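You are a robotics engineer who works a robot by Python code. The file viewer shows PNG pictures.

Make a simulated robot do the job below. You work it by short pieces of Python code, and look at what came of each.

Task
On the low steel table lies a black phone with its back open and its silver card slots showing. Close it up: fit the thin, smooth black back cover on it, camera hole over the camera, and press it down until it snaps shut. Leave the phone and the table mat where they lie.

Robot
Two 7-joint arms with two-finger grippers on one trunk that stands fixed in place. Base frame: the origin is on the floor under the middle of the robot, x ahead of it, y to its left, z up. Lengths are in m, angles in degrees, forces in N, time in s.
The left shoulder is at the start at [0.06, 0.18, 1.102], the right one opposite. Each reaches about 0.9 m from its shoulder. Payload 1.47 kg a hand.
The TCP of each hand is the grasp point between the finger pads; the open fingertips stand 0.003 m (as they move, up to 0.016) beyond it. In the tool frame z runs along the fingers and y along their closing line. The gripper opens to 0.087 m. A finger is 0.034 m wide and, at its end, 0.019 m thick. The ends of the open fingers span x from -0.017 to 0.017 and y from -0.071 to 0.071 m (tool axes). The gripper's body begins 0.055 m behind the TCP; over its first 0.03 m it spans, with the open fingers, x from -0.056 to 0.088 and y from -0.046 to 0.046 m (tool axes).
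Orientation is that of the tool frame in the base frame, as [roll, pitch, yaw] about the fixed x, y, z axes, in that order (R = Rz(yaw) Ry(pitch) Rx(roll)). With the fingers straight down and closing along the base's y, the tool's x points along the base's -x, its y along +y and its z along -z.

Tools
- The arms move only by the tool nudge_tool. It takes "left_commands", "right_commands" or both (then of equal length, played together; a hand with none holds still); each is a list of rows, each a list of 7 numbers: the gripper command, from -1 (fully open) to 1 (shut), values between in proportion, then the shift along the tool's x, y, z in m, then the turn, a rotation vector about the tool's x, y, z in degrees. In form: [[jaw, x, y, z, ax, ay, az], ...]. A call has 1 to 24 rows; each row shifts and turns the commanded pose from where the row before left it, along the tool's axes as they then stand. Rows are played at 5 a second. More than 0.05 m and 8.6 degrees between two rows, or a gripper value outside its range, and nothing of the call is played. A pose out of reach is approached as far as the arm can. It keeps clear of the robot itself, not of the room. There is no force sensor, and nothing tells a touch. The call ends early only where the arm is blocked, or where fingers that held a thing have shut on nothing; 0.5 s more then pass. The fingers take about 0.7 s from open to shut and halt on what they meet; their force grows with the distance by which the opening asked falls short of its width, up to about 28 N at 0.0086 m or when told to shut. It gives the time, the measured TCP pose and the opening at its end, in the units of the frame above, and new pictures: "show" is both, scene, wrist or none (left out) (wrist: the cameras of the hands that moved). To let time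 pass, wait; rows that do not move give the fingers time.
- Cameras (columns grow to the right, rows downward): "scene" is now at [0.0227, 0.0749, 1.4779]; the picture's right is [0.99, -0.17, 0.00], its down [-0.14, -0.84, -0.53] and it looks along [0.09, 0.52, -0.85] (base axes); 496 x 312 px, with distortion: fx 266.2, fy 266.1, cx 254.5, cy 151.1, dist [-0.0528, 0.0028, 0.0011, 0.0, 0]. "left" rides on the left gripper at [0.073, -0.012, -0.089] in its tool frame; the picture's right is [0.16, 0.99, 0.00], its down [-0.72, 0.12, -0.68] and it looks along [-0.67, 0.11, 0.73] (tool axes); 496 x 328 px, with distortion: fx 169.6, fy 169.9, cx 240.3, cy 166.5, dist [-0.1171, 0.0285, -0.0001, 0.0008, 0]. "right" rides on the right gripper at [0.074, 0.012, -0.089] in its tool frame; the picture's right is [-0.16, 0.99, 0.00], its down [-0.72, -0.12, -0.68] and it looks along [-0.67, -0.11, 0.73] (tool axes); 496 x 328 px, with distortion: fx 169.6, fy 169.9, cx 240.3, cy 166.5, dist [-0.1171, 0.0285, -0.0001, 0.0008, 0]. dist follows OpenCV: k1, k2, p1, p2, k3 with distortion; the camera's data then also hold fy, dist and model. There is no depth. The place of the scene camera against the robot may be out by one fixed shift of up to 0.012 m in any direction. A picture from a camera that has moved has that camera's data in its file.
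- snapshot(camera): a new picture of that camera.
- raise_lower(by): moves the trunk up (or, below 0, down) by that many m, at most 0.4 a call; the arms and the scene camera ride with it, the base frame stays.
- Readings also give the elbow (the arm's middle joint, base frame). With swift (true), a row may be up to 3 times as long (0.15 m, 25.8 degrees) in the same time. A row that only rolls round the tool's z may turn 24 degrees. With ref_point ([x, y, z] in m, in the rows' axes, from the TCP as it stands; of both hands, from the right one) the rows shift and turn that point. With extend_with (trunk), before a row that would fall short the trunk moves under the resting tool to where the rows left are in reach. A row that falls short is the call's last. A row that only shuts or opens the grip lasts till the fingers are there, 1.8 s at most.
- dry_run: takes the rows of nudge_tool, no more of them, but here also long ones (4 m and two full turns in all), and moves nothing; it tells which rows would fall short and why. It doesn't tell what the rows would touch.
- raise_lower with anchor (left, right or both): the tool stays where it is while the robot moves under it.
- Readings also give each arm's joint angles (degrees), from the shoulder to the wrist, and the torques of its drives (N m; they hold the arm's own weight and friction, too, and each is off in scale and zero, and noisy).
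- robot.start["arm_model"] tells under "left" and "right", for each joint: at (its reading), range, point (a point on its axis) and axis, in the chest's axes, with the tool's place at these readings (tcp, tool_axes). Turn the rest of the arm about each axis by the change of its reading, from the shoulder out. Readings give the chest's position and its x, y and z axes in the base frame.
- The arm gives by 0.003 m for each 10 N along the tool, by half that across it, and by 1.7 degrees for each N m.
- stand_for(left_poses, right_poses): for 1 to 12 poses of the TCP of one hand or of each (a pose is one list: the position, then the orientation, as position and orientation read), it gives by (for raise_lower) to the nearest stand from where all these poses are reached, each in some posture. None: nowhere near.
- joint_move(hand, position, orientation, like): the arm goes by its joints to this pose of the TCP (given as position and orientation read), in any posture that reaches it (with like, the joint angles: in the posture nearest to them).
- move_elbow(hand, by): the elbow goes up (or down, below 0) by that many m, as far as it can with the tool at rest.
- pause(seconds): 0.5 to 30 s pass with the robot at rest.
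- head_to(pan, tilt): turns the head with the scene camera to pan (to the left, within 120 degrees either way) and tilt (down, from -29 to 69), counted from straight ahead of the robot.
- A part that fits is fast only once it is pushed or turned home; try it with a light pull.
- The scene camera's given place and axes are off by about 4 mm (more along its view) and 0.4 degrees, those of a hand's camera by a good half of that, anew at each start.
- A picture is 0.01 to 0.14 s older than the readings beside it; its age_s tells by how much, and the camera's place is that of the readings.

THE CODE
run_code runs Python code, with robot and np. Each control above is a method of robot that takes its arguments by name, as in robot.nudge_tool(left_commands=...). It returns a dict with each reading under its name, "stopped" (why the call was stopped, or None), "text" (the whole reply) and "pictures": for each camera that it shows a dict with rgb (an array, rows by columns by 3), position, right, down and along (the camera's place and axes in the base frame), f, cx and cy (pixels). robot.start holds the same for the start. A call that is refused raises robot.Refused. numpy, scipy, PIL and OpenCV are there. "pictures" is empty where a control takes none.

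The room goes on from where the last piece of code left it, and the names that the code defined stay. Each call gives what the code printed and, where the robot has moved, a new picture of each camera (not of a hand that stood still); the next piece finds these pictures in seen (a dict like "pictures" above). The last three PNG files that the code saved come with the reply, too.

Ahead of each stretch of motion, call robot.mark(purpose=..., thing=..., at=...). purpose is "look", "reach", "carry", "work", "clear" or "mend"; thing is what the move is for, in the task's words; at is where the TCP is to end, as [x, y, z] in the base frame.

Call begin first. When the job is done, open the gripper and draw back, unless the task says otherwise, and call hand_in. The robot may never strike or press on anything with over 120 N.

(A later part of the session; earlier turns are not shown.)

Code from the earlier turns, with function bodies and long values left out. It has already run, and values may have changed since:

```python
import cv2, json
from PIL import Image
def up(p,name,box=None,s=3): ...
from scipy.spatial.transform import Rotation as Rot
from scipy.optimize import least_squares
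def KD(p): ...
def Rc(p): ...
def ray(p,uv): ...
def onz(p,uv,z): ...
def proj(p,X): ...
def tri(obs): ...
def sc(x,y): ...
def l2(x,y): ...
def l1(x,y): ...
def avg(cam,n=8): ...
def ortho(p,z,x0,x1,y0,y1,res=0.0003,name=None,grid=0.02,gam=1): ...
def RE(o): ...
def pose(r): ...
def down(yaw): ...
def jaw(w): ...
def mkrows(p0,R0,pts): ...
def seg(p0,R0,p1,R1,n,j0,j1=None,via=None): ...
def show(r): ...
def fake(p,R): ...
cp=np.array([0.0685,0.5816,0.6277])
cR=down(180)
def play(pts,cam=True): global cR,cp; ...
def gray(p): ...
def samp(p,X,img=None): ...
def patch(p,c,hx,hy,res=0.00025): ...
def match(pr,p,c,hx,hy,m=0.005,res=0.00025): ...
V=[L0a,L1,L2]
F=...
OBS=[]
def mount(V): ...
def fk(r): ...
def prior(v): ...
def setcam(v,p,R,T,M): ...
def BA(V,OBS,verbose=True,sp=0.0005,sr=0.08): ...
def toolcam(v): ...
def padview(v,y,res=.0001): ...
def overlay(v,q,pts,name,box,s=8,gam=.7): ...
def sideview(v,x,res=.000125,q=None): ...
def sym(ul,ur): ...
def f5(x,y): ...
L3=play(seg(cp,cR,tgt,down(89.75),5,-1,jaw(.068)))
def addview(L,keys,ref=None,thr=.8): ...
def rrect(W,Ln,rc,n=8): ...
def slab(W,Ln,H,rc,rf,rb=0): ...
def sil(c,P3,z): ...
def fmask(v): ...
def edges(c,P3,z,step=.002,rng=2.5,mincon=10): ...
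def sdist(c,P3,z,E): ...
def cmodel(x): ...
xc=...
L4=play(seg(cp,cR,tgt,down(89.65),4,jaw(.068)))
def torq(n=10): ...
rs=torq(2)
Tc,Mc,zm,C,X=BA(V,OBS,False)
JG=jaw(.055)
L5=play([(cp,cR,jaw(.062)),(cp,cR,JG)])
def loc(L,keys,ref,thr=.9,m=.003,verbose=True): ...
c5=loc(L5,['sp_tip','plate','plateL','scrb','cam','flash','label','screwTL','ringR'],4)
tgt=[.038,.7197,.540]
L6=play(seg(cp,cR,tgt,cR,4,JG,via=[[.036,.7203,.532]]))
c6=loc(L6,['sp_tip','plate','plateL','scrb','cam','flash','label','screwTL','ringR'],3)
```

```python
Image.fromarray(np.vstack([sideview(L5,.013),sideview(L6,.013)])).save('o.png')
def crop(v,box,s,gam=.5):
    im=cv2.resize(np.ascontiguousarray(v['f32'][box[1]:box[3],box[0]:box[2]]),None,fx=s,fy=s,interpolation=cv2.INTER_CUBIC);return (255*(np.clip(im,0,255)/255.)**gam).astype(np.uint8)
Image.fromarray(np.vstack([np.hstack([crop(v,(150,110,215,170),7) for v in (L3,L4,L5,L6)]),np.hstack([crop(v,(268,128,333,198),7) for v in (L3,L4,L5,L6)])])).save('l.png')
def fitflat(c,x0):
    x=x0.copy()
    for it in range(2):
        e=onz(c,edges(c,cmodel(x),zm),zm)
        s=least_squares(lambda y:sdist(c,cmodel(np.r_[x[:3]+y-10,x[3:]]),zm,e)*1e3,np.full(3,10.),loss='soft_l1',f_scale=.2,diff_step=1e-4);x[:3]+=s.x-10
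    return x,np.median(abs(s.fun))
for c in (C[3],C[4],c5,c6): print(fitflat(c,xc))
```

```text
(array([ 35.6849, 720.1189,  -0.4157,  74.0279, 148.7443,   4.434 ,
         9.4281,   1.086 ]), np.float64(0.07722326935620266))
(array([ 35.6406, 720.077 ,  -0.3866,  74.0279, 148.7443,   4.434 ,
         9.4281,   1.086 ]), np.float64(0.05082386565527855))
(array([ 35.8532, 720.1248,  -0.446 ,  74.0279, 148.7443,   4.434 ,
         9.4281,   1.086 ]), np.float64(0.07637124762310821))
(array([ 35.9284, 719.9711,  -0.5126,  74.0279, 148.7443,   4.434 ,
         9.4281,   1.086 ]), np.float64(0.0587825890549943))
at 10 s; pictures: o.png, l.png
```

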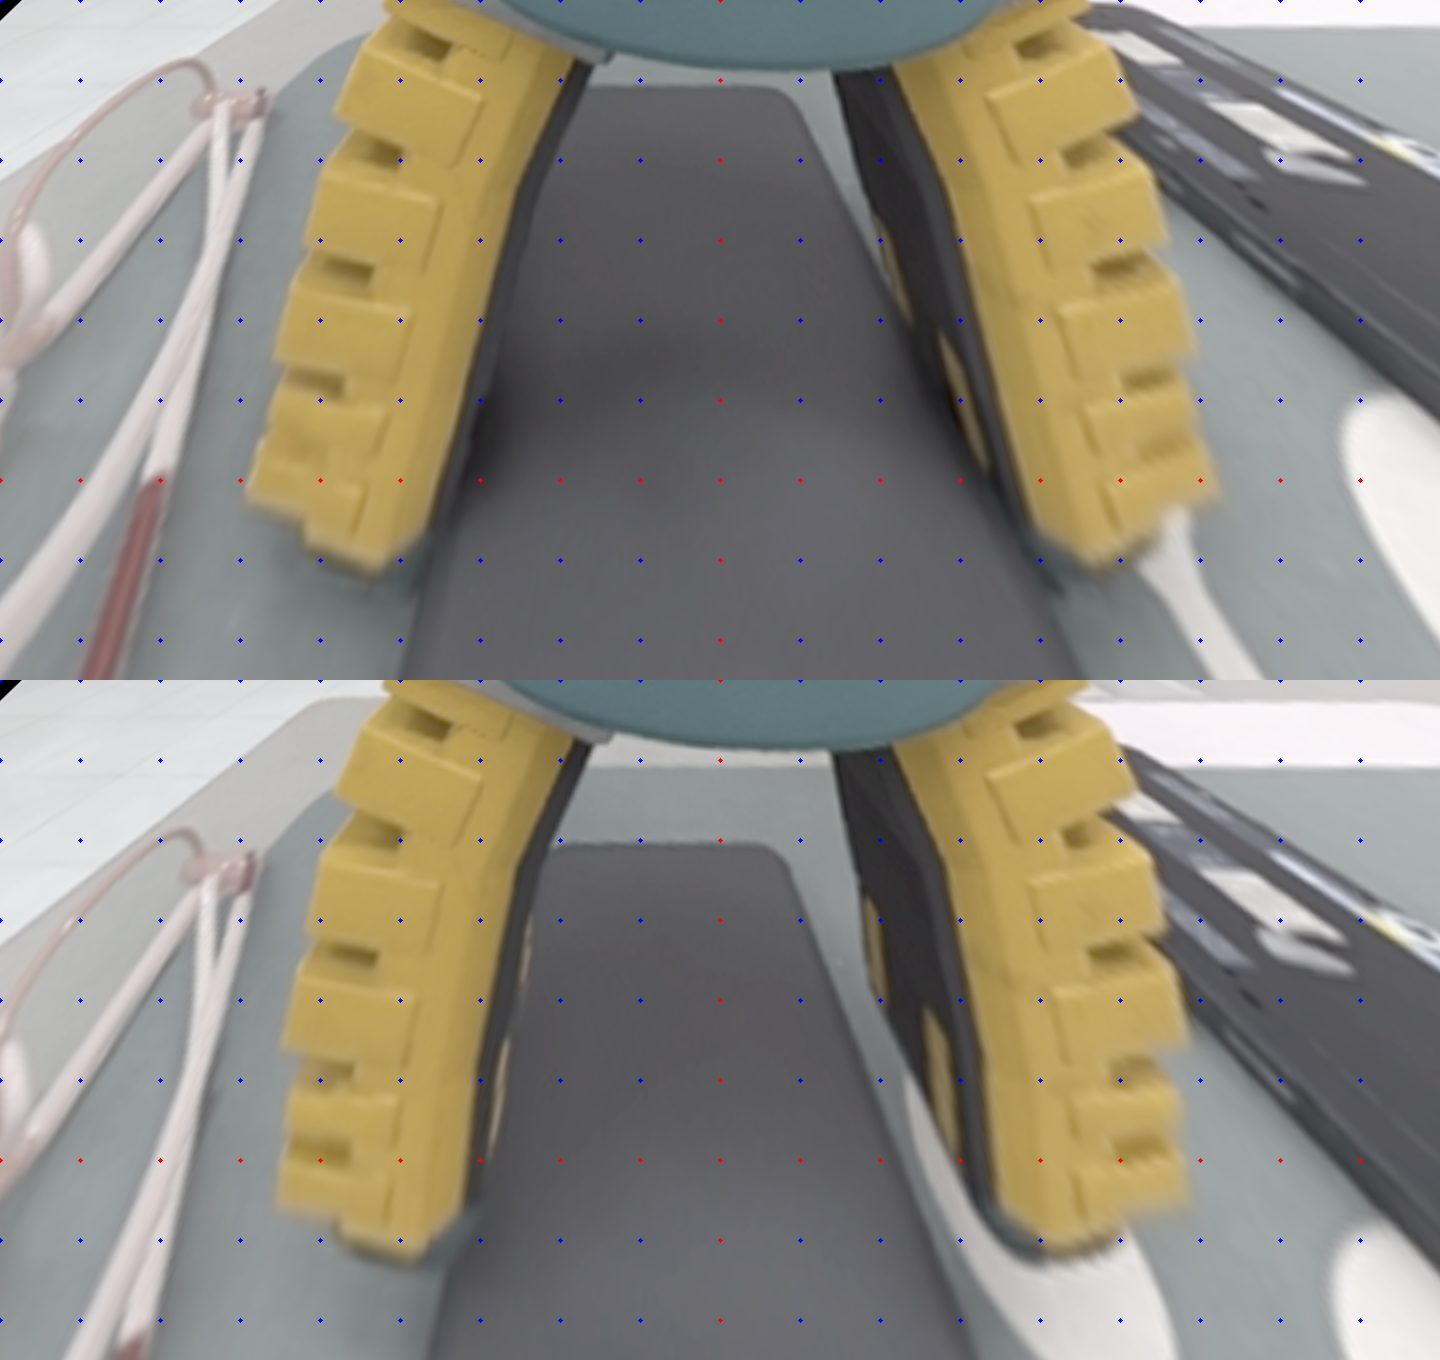

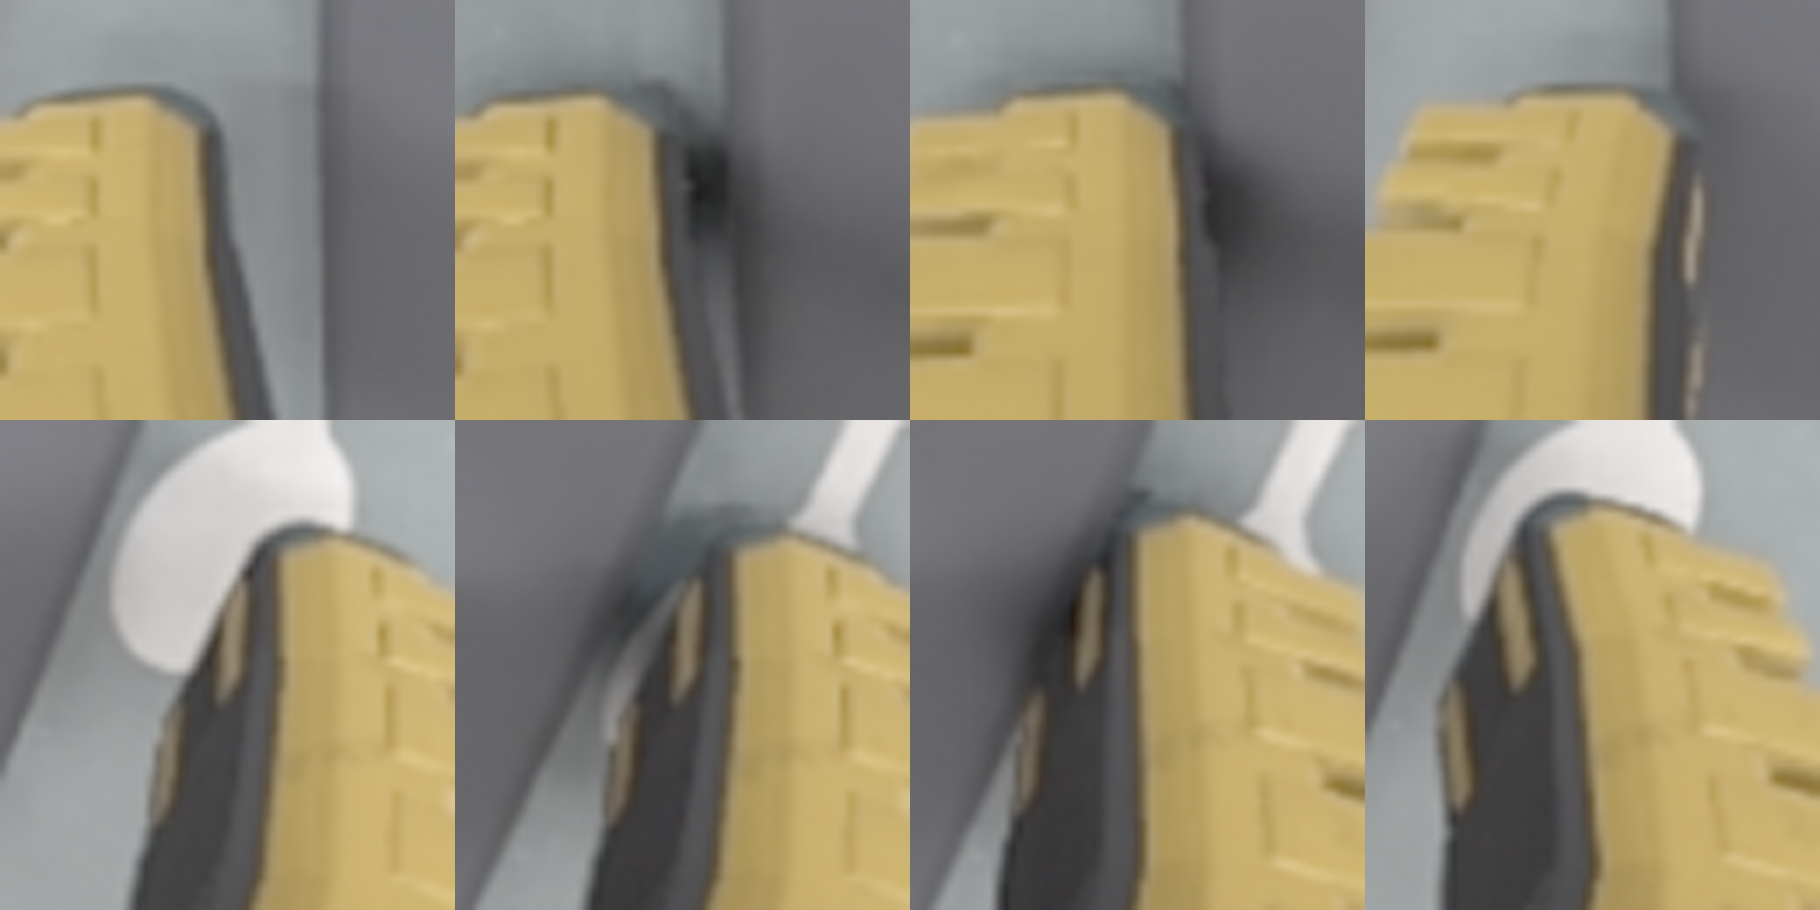

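```python
tgt=[.0364,.7200,.5118]
robot.mark(purpose="mend",thing="black back cover",at=tgt)
L7=play(seg(cp,cR,tgt,cR,6,jaw(.067),via=[[.0364,.72,.535]]))
KS=['sp_tip','plate','plateL','scrb','cam','flash','label','screwTL','ringR']
c7=loc(L7,KS,4)
Image.fromarray(np.vstack([sideview(L4,.013),sideview(L7,.013)])).save('o.png')
print(fitflat(c7,xc))
```

```text
stopped None
time 11.4
left_position [0.0368, 0.7202, 0.513]
left_orientation [-179.8, 0.2, 89.4]
left_width 0.0689
left_joint angles [114.8, 75.2, 44.5, 68.6, -68.1, 39.8, -144.6]
left_joint torques [2.56, -22.52, 5.93, 0.12, 0.24, 0.18, 0.21]
chest position [0.0295, -0.0002, 1.0067]
cmd [0.0364 0.72   0.5118] [180.     0.    89.65]
loc ['sp_tip', 'plate', 'plateL', 'scrb', 'cam', 'flash', 'label', 'screwTL', 'ringR'] 3.3 [0.0365 0.7208 0.5129] [-179.8205    0.2011   89.3822]
(array([ 35.9471, 720.0039,  -0.5508,  74.0279, 148.7443,   4.434 ,
         9.4281,   1.086 ]), np.float64(0.06463089167507793))
at 11 s; pictures: scene, left, o.png
```

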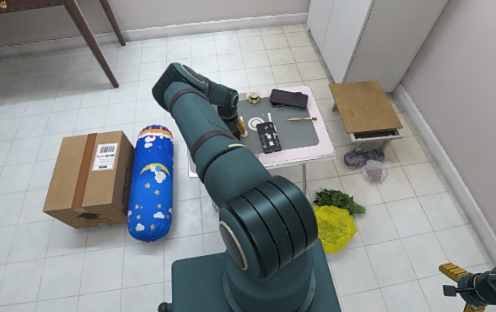

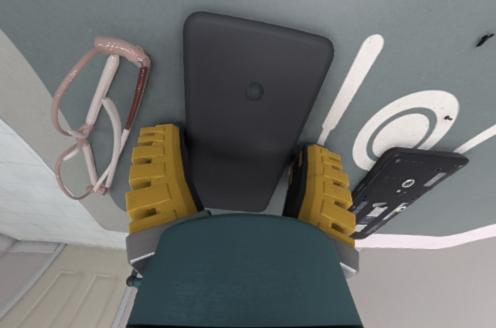

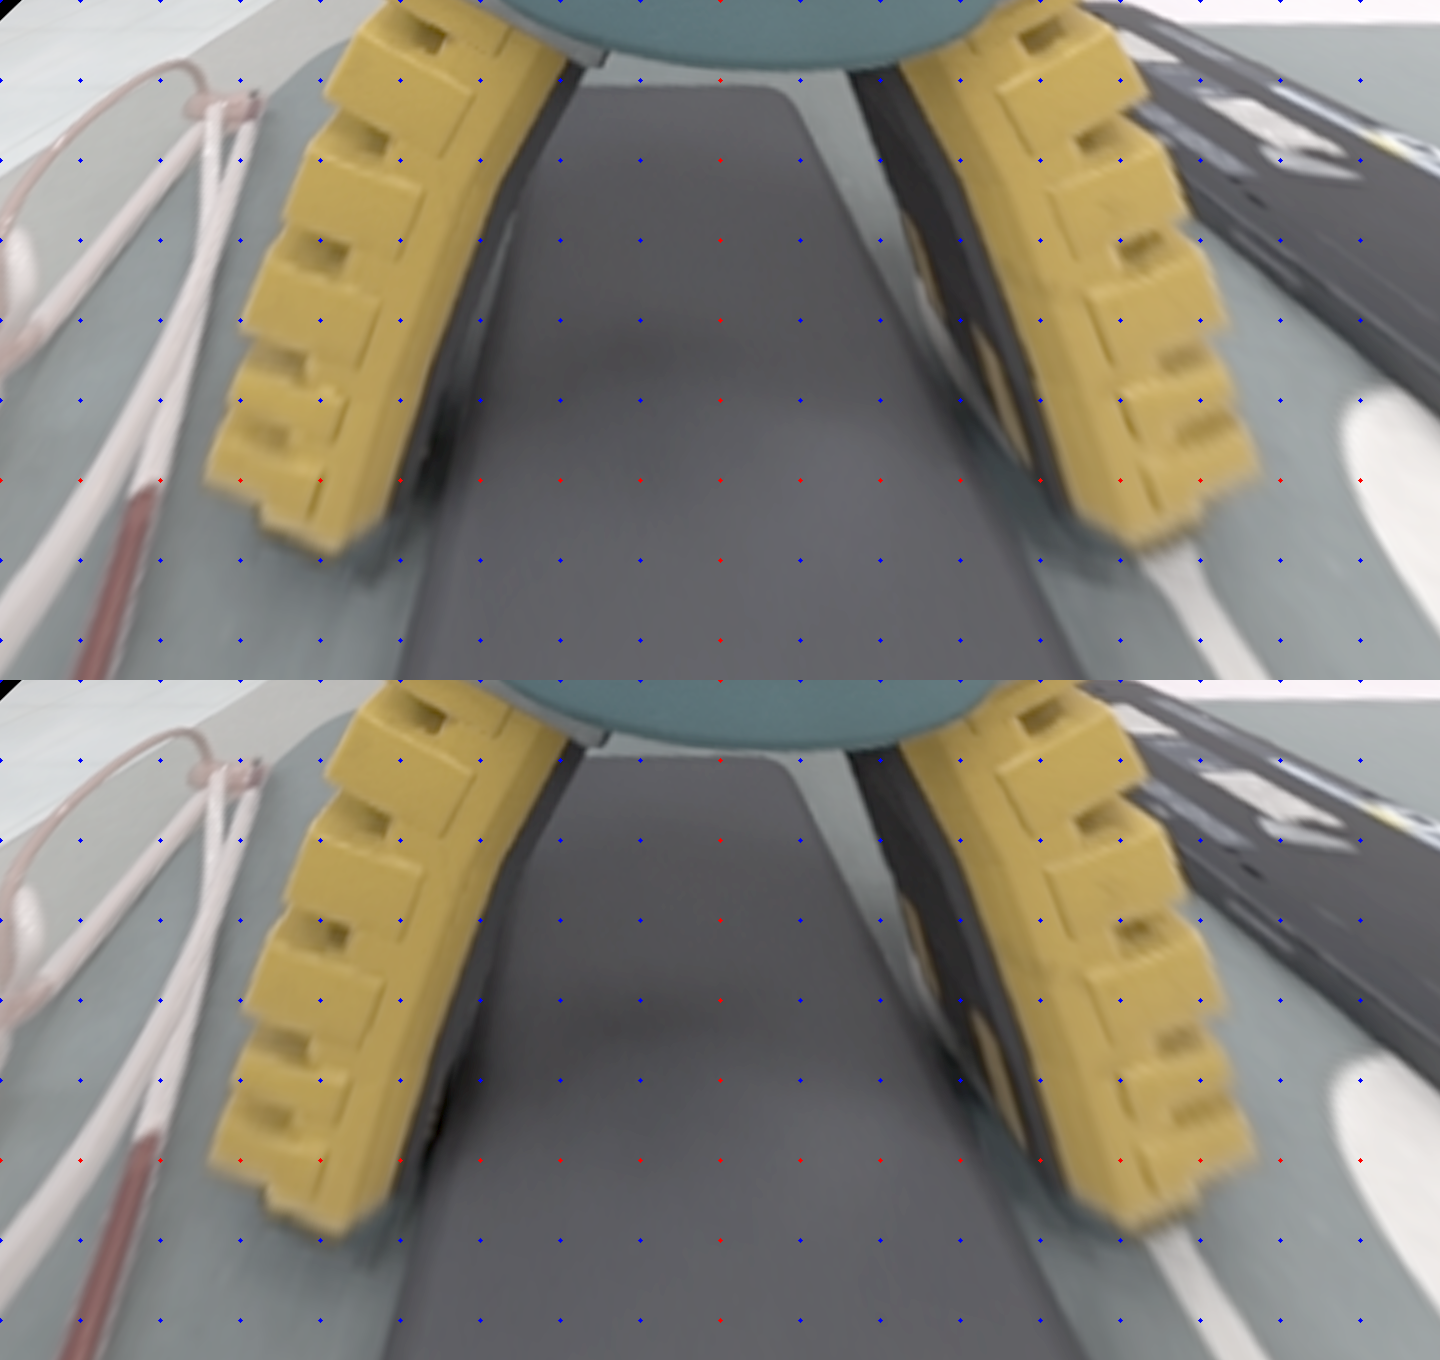

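```python
tgt=np.array([.0360,.7200,.5110])
robot.mark(purpose="mend",thing="black back cover",at=list(tgt))
JG=jaw(.054)
L8=play([(tgt,cR,jaw(.061)),(tgt,cR,JG)])
c8=loc(L8,KS,4)
Image.fromarray(np.vstack([sideview(L5,.013),sideview(L8,.013)])).save('o.png')
print(fitflat(c8,xc))
```

```text
stopped None
time 12.7
left_position [0.0372, 0.7197, 0.5128]
left_orientation [180.0, 0.0, 89.8]
left_width 0.0592
left_joint angles [114.9, 75.0, 44.6, 68.8, -68.0, 39.6, -144.3]
left_joint torques [3.29, -20.59, 4.16, -0.73, -0.17, -0.06, 0.2]
chest position [0.0299, -0.0011, 1.0087]
cmd [0.036 0.72  0.511] [180.     0.    89.65]
loc ['sp_tip', 'plate', 'plateL', 'scrb', 'cam', 'flash', 'label', 'screwTL', 'ringR'] 4.5 [0.0369 0.7209 0.5138] [-179.9327    0.0595   89.8055]
(array([ 37.8932, 720.0558,  -0.5129,  74.0279, 148.7443,   4.434 ,
         9.4281,   1.086 ]), np.float64(0.05294700233293703))
at 13 s; pictures: scene, left, o.png
```

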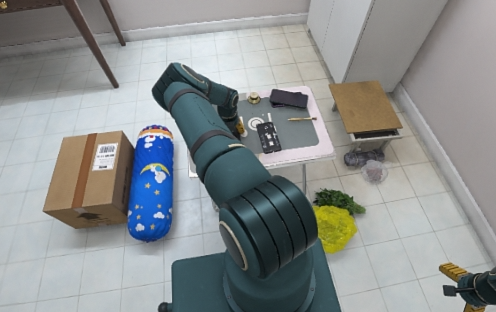

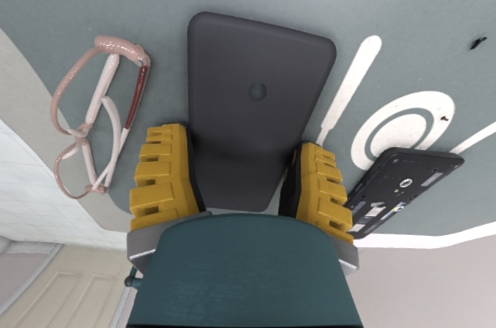

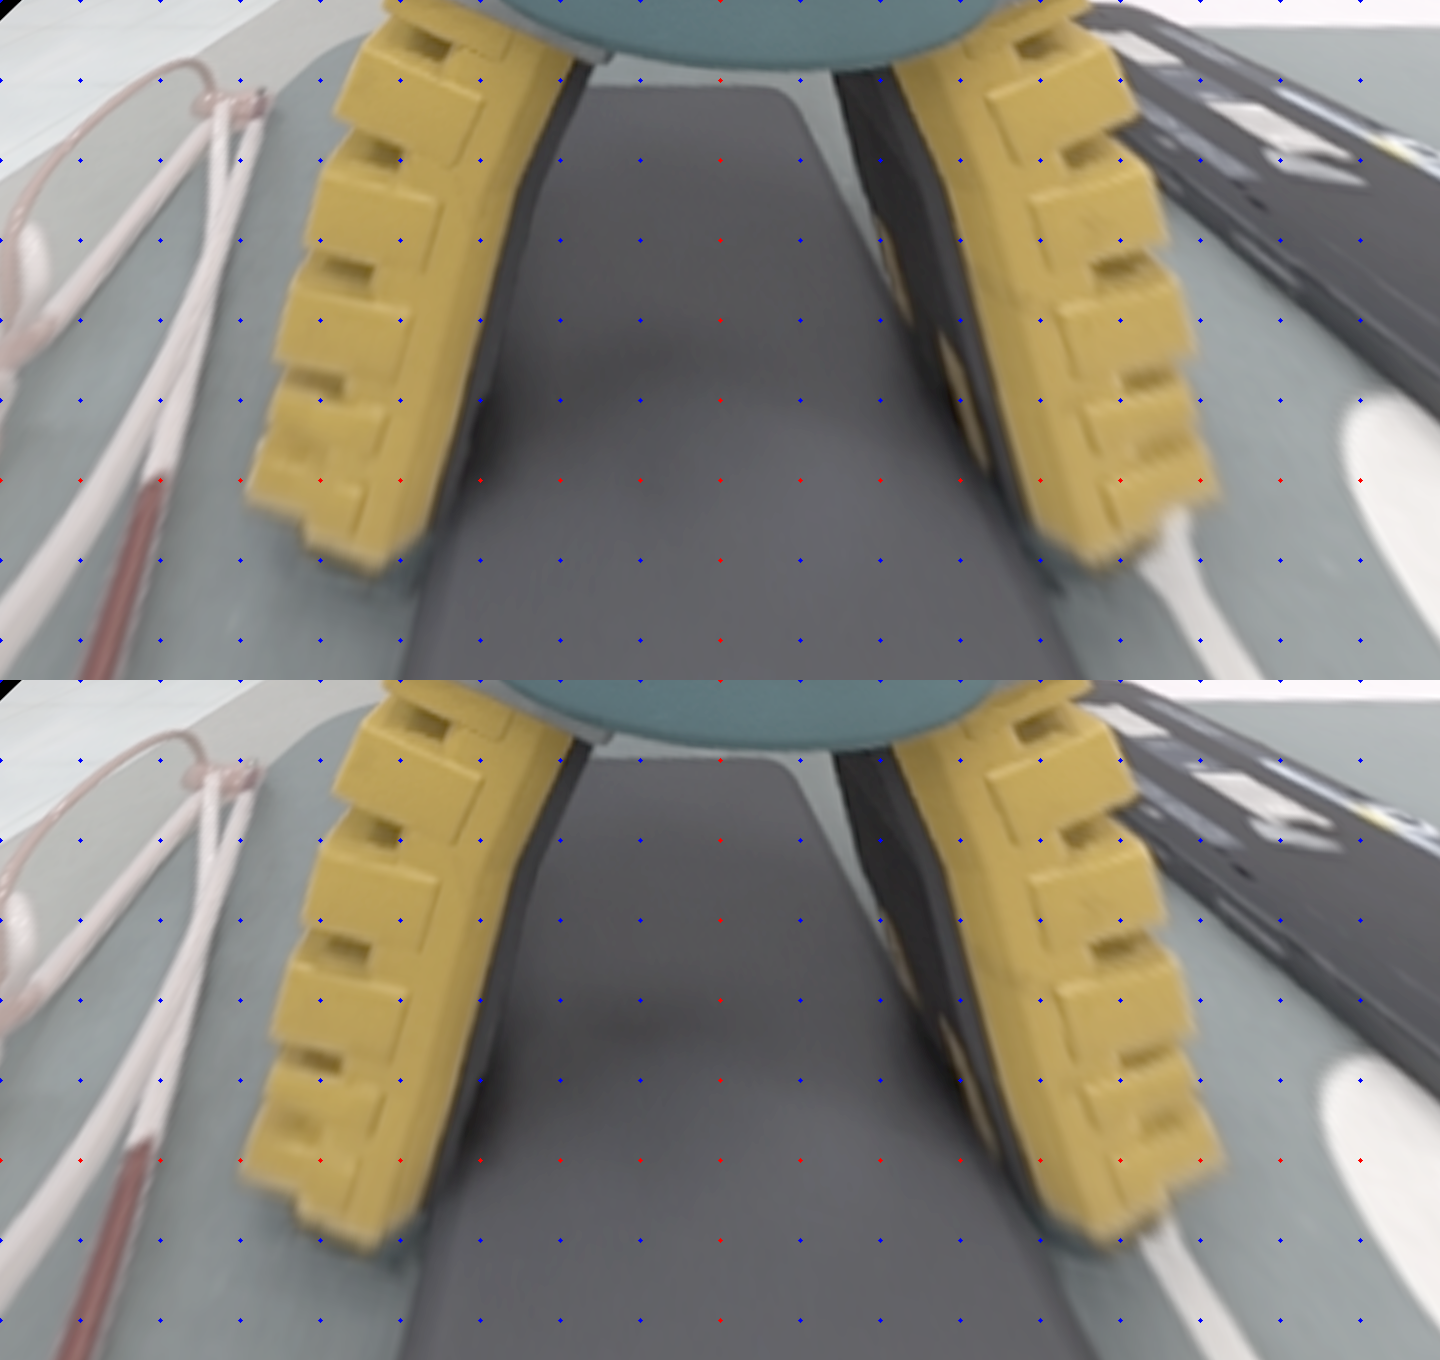

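```python
JG=jaw(.0582)
robot.mark(purpose="carry",thing="black back cover",at=[.037,.72,.533])
L9=play([(np.array([x,.72,z]),cR,JG) for x,z in[(.0362,.5116),(.0364,.5124),(.0366,.5136),(.0368,.516),(.037,.521),(.037,.528),(.037,.533)]])
c9=loc(L9,KS,3)
up(L9,'l.png',s=3)
Image.fromarray(np.vstack([sideview(L8,.013),sideview(L9,.013)])).save('o.png')
```

```text
stopped None
time 14.5
left_position [0.0368, 0.7209, 0.5333]
left_orientation [180.0, 0.0, 89.8]
left_width 0.0615
left_joint angles [116.0, 71.9, 44.6, 72.4, -67.5, 39.5, -143.1]
left_joint torques [2.97, -22.34, 6.01, 0.25, 0.25, 0.39, 0.17]
chest position [0.0307, -0.0003, 1.0061]
cmd [0.037 0.72  0.533] [180.     0.    89.65]
loc ['sp_tip', 'plate', 'plateL', 'scrb', 'cam', 'flash', 'label', 'screwTL', 'ringR'] 7.9 [0.0362 0.7196 0.5331] [-179.9802   -0.0388   89.9066]
at 15 s; pictures: scene, left, l.png, o.png
```

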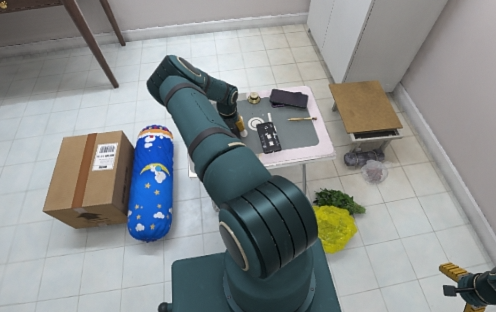

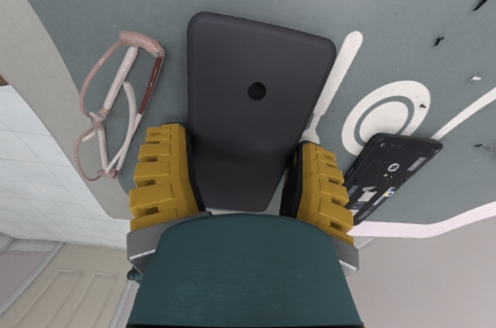

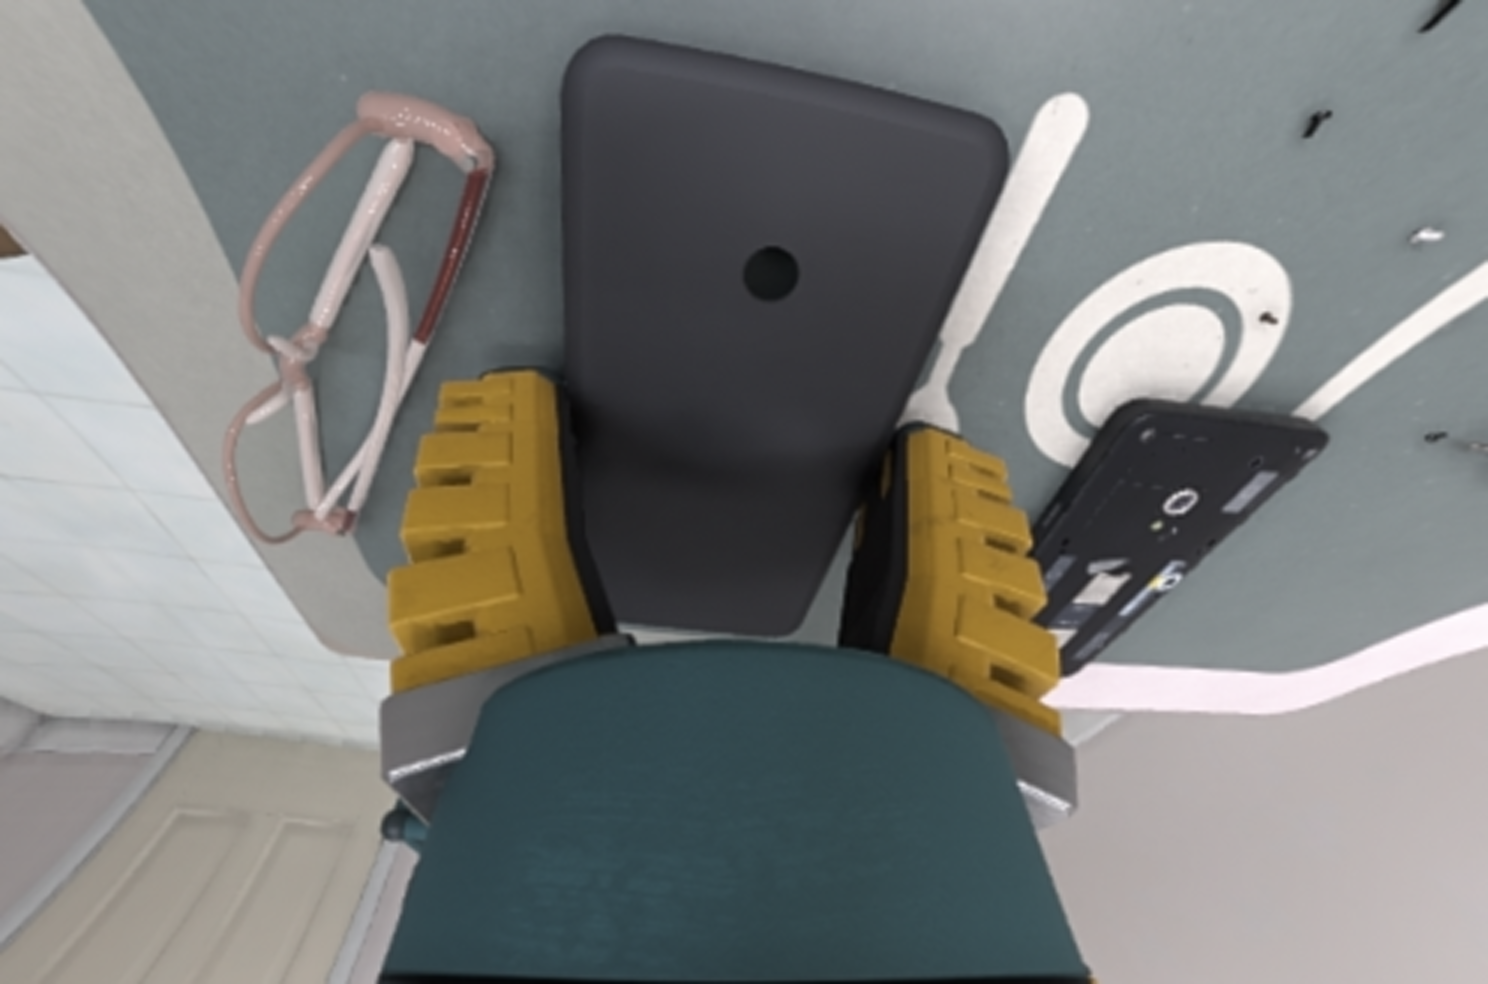

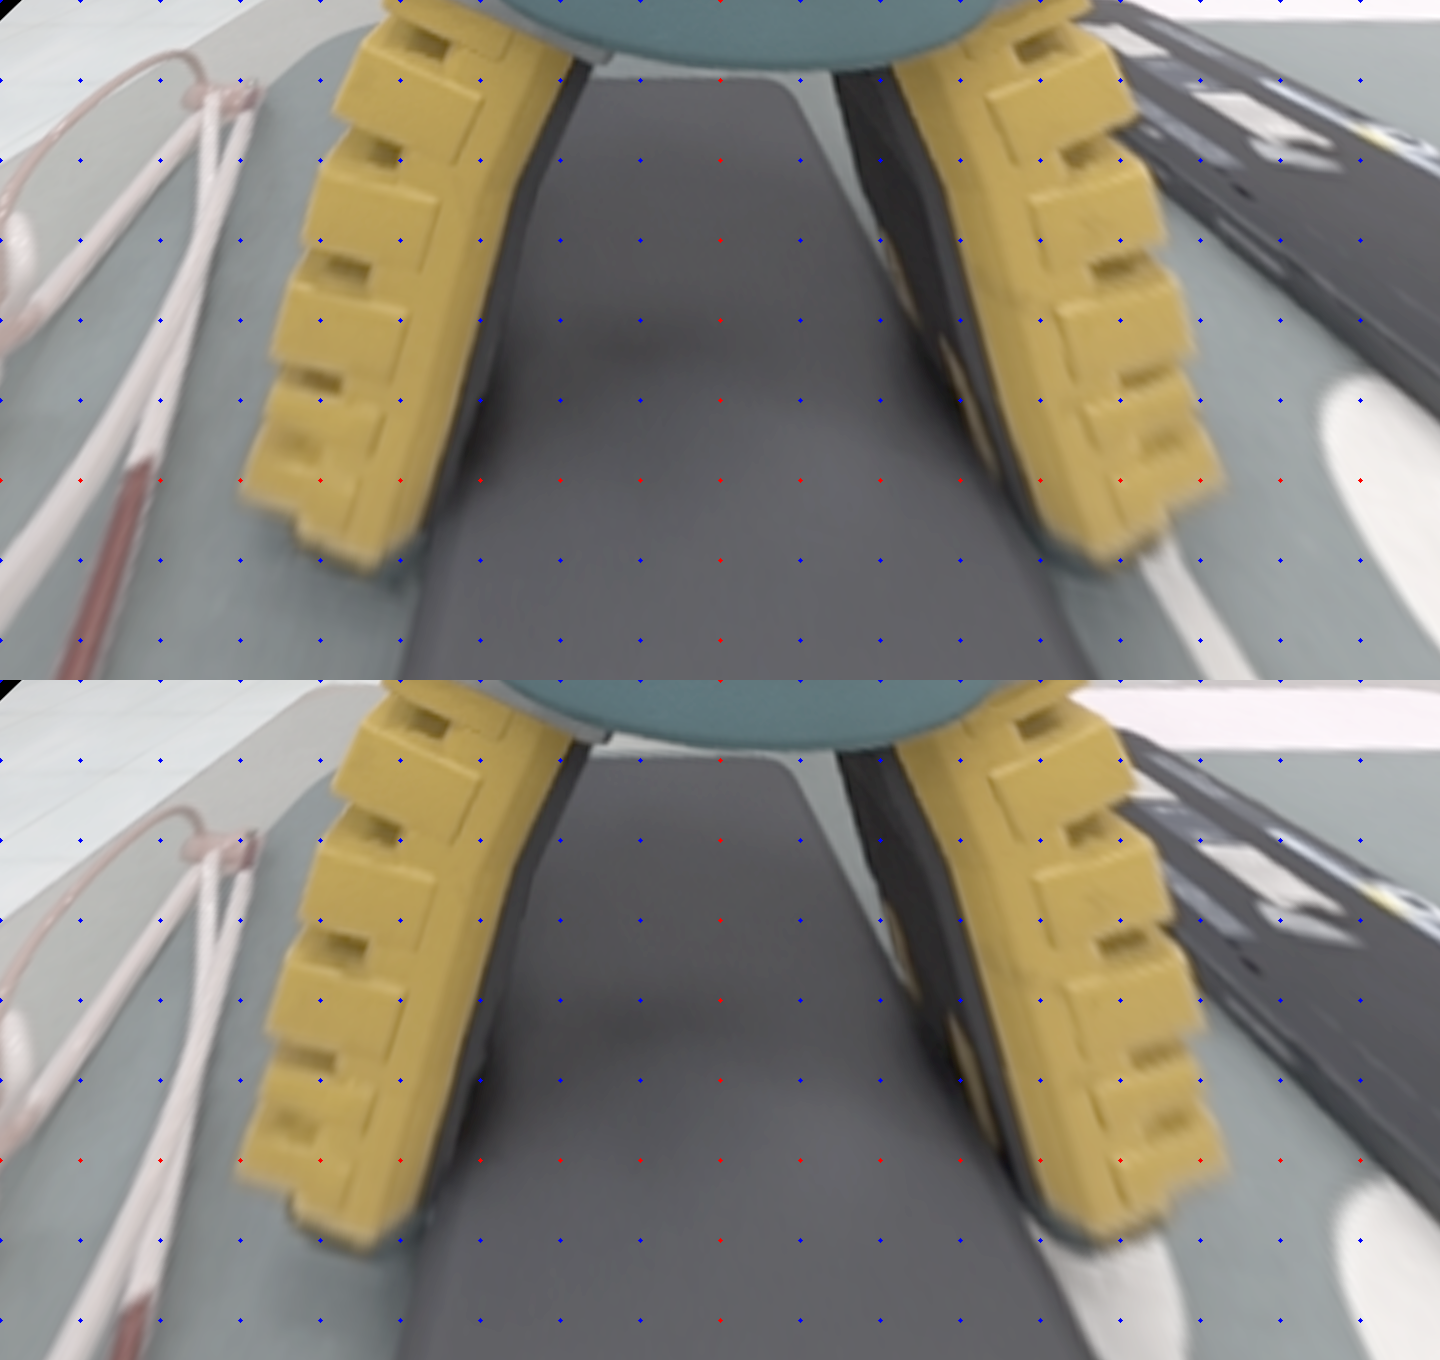

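```python
def pmodel(x): return Rot.from_euler('z',x[2],degrees=True).apply(slab(*(x[3:9]*1e-3)))+[x[0]*1e-3,x[1]*1e-3,zm]
CC=C+[c6,c9]
xp=np.array([185.5,670.5,3.5,70.5,144.5,8.7,8,1.5,1.5])
for it in range(3):
    Eu=[edges(c,pmodel(xp),zm,rng=2) for c in CC];E=[onz(c,e,zm) for c,e in zip(CC,Eu)]
    s=least_squares(lambda x:np.concatenate([w*sdist(c,pmodel(x),zm,e)*1e3 for c,e,w in zip(CC,E,[1,1,1,.6,.6,.6,.6])]+[[(x[5]-8.7)*3,(x[7]-1.5)*.3,(x[8]-1.5)*.3]]),xp,loss='soft_l1',f_scale=.2,diff_step=1e-5);xp=s.x
    print(xp,[np.median(abs(sdist(c,pmodel(xp),zm,e)*1e3)).round(2) for c,e in zip(CC,E)])
ims=[]
for c,e in list(zip(CC,E))[:4]:
    im=ortho(c,zm,0.135,0.25,0.58,0.76,res=.00025,gam=.6,grid=None);Q,h=sil(c,pmodel(xp),zm)
    f=lambda Q:np.round(np.c_[(Q[:,0]-.135),(.76-Q[:,1])]/.00025).astype(np.int32)
    cv2.polylines(im,[f(Q[h.vertices])],True,(0,255,0),1)
    for u in f(e): cv2.circle(im,tuple(int(a) for a in u),1,(255,0,0),-1)
    ims.append(im)
Image.fromarray(np.hstack(ims)).save('o.png')
CS=slab(*(xc[3:8]*1e-3))
def c6dof(y): return Rot.from_euler('xyz',y[3:],degrees=True).apply(CS)+y[:3]*1e-3
def fitfree(c,y0,mincon=10):
    y=np.array(y0,float)
    for it in range(3):
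        z=y[2]*1e-3;e=onz(c,edges(c,c6dof(y),z,step=.001,mincon=mincon),z)
        s=least_squares(lambda d:sdist(c,c6dof(y+d-10),z,e)*1e3,np.full(6,10.),loss='soft_l1',f_scale=.1,diff_step=1e-4);y=y+s.x-10
    print('cover',y,len(e),np.median(abs(s.fun)).round(3));return y
y4=fitfree(C[4],[35.6,720.1,zm*1e3,0,0,-.4])
y8=fitfree(c8,[37.9,720.1,zm*1e3,0,0,-.5])
y9=fitfree(c9,[37.2,718.8,522.6,0,0,-.4])
def inhand(c,y): return c['tR'].inv().apply(y[:3]*1e-3-c['tp']),c['tR'].inv()*Rot.from_euler('xyz',y[3:],degrees=True)
for c,y in((c8,y8),(c9,y9)): a,b=inhand(c,y);print(a,b.as_euler('xyz',degrees=True))
# hole centre in the cover frame, phone camera in the phone frame
g=gray(L9)[78:104,244:270];m=g<(np.percentile(g,10)+np.percentile(g,85))/2;vv,uu=np.nonzero(m)
hc=onz(c9,np.c_[uu+244,vv+78],y9[2]*1e-3+.0044).mean(0)
print('hole',Rot.from_euler('xyz',y9[3:],degrees=True).inv().apply(hc-y9[:3]*1e-3))
print('cam',Rot.from_euler('z',-xp[2],degrees=True).apply(X['cam']-[xp[0]*1e-3,xp[1]*1e-3,zm]))
```

```text
[186.4962 671.2909   3.4942  71.0086 145.5493   8.5108   8.3992   2.6484
   0.7326] [np.float64(0.2), np.float64(0.21), np.float64(0.12), np.float64(0.14), np.float64(0.18), np.float64(0.14), np.float64(0.13)]
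[186.5229 671.3177   3.4951  71.1231 145.6124   8.5326   8.4405   2.8229
   0.781 ] [np.float64(0.22), np.float64(0.2), np.float64(0.15), np.float64(0.15), np.float64(0.15), np.float64(0.14), np.float64(0.18)]
[186.5083 671.3183   3.4954  71.1243 145.6176   8.5608   8.4201   2.8757
   0.8096] [np.float64(0.22), np.float64(0.2), np.float64(0.15), np.float64(0.17), np.float64(0.19), np.float64(0.13), np.float64(0.19)]
cover [ 35.6716 720.0614 503.148    0.0136   0.0648  -0.3599] 304 0.052
cover [ 37.9866 720.078  503.3564   0.0855   0.6067  -0.4812] 256 0.04
cover [ 37.144  718.7886 523.0655   0.1289   0.8903  -0.4501] 242 0.054
[-0.0008  0.0011  0.0105] [-179.8546   -0.5397   90.286 ]
[-0.0009  0.0009  0.01  ] [-179.9098   -0.8703   90.3573]
hole [0.0009 0.0434 0.0043]
cam [0.0025 0.0434 0.0098]
at 15 s; pictures: o.png
```

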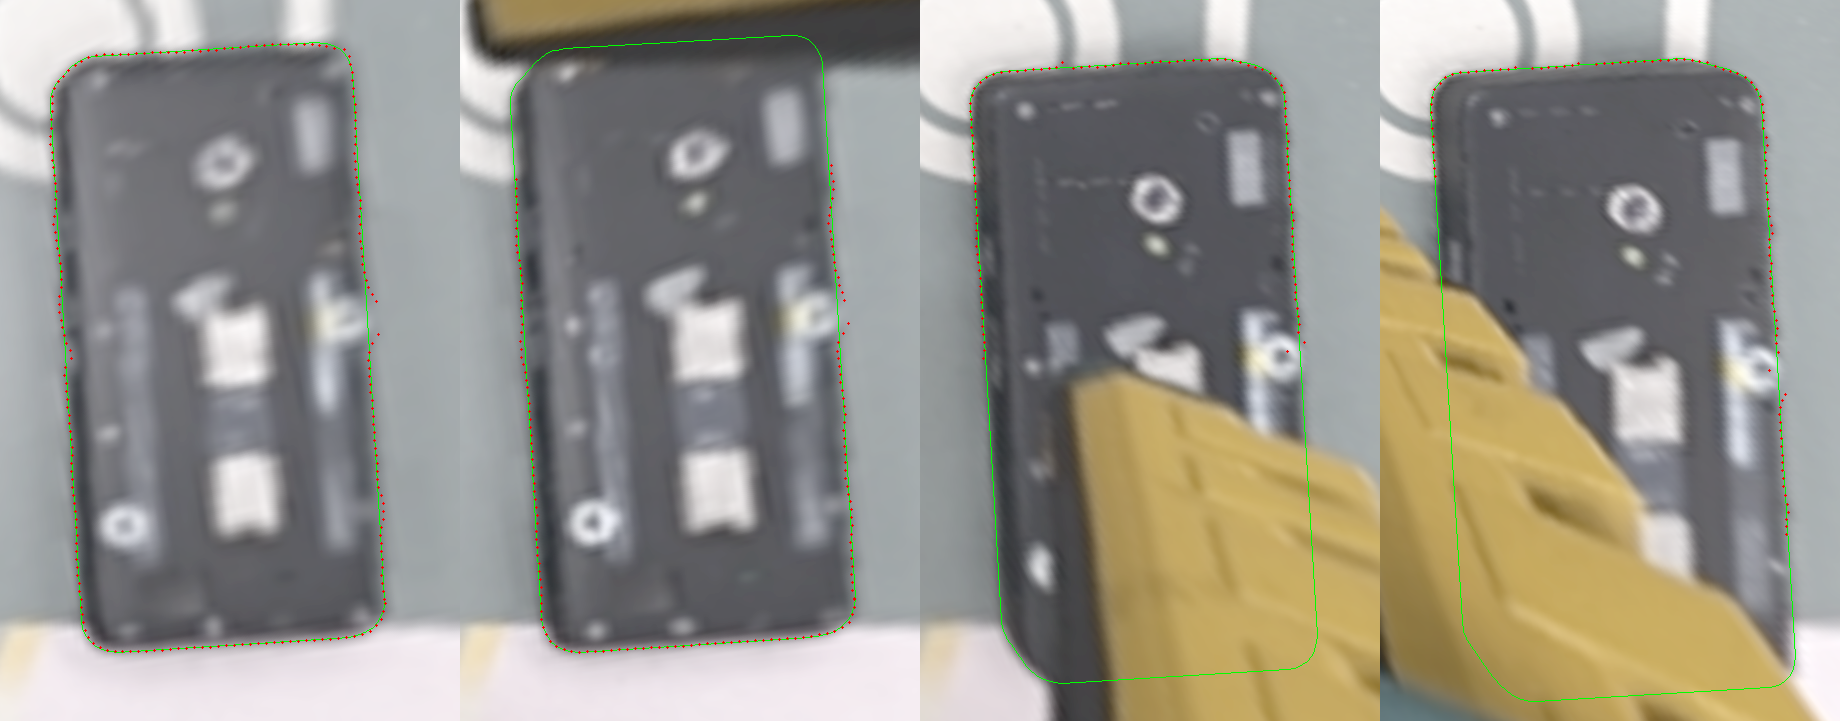

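```python
hp,hR=inhand(c9,y9)
hR=Rot.from_euler('xyz',[-179.92,-.7,90.36],degrees=True)
def tcpfor(x,y,z,yaw):
    R=Rot.from_euler('z',yaw,degrees=True)*hR.inv();return np.array([x,y,z])-R.apply(hp),R
tp,tR=tcpfor(.1865,.6713,.5175,3.5);print(tp,tR.as_euler('xyz',degrees=True))
pts=seg(cp,cR,tp+[.0003,0,0],tR,10,JG,via=[[.08,.705,.541],[tp[0]-.005,tp[1]+.002,.543]])
print(robot.dry_run(left_commands=mkrows(cp,cR,pts))['text'])
robot.mark(purpose="carry",thing="black back cover",at=[float(a) for a in tp])
L10=play(pts)
q=setcam(L10,*prior(L10),Tc,Mc);print(q['tp'],q['tR'].as_euler('xyz',degrees=True))
up(L10,'l.png',s=3)
Image.fromarray(np.vstack([ortho(c,zm,0.04,0.36,0.58,0.79,res=.0003,gam=.7) for c in (C[2],q)])).save('o.png')
```

```text
[0.1854 0.6721 0.5275] [179.3005   0.0844  93.86  ]
every row is in reach
stopped None
time 17.0
left_position [0.1846, 0.6735, 0.528]
left_orientation [179.4, -0.1, 93.8]
left_width 0.0615
left_joint angles [101.3, 69.4, 39.5, 80.2, -74.7, 36.6, -114.9]
left_joint torques [0.58, -22.61, 6.08, 1.83, 0.08, 0.21, 0.31]
chest position [0.0306, -0.0003, 1.006]
cmd [0.1857 0.6721 0.5275] [179.3005   0.0844  93.86  ]
[0.1847 0.6733 0.5277] [179.4157   0.0271  93.7521]
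at 17 s; pictures: scene, left, l.png, o.png
```

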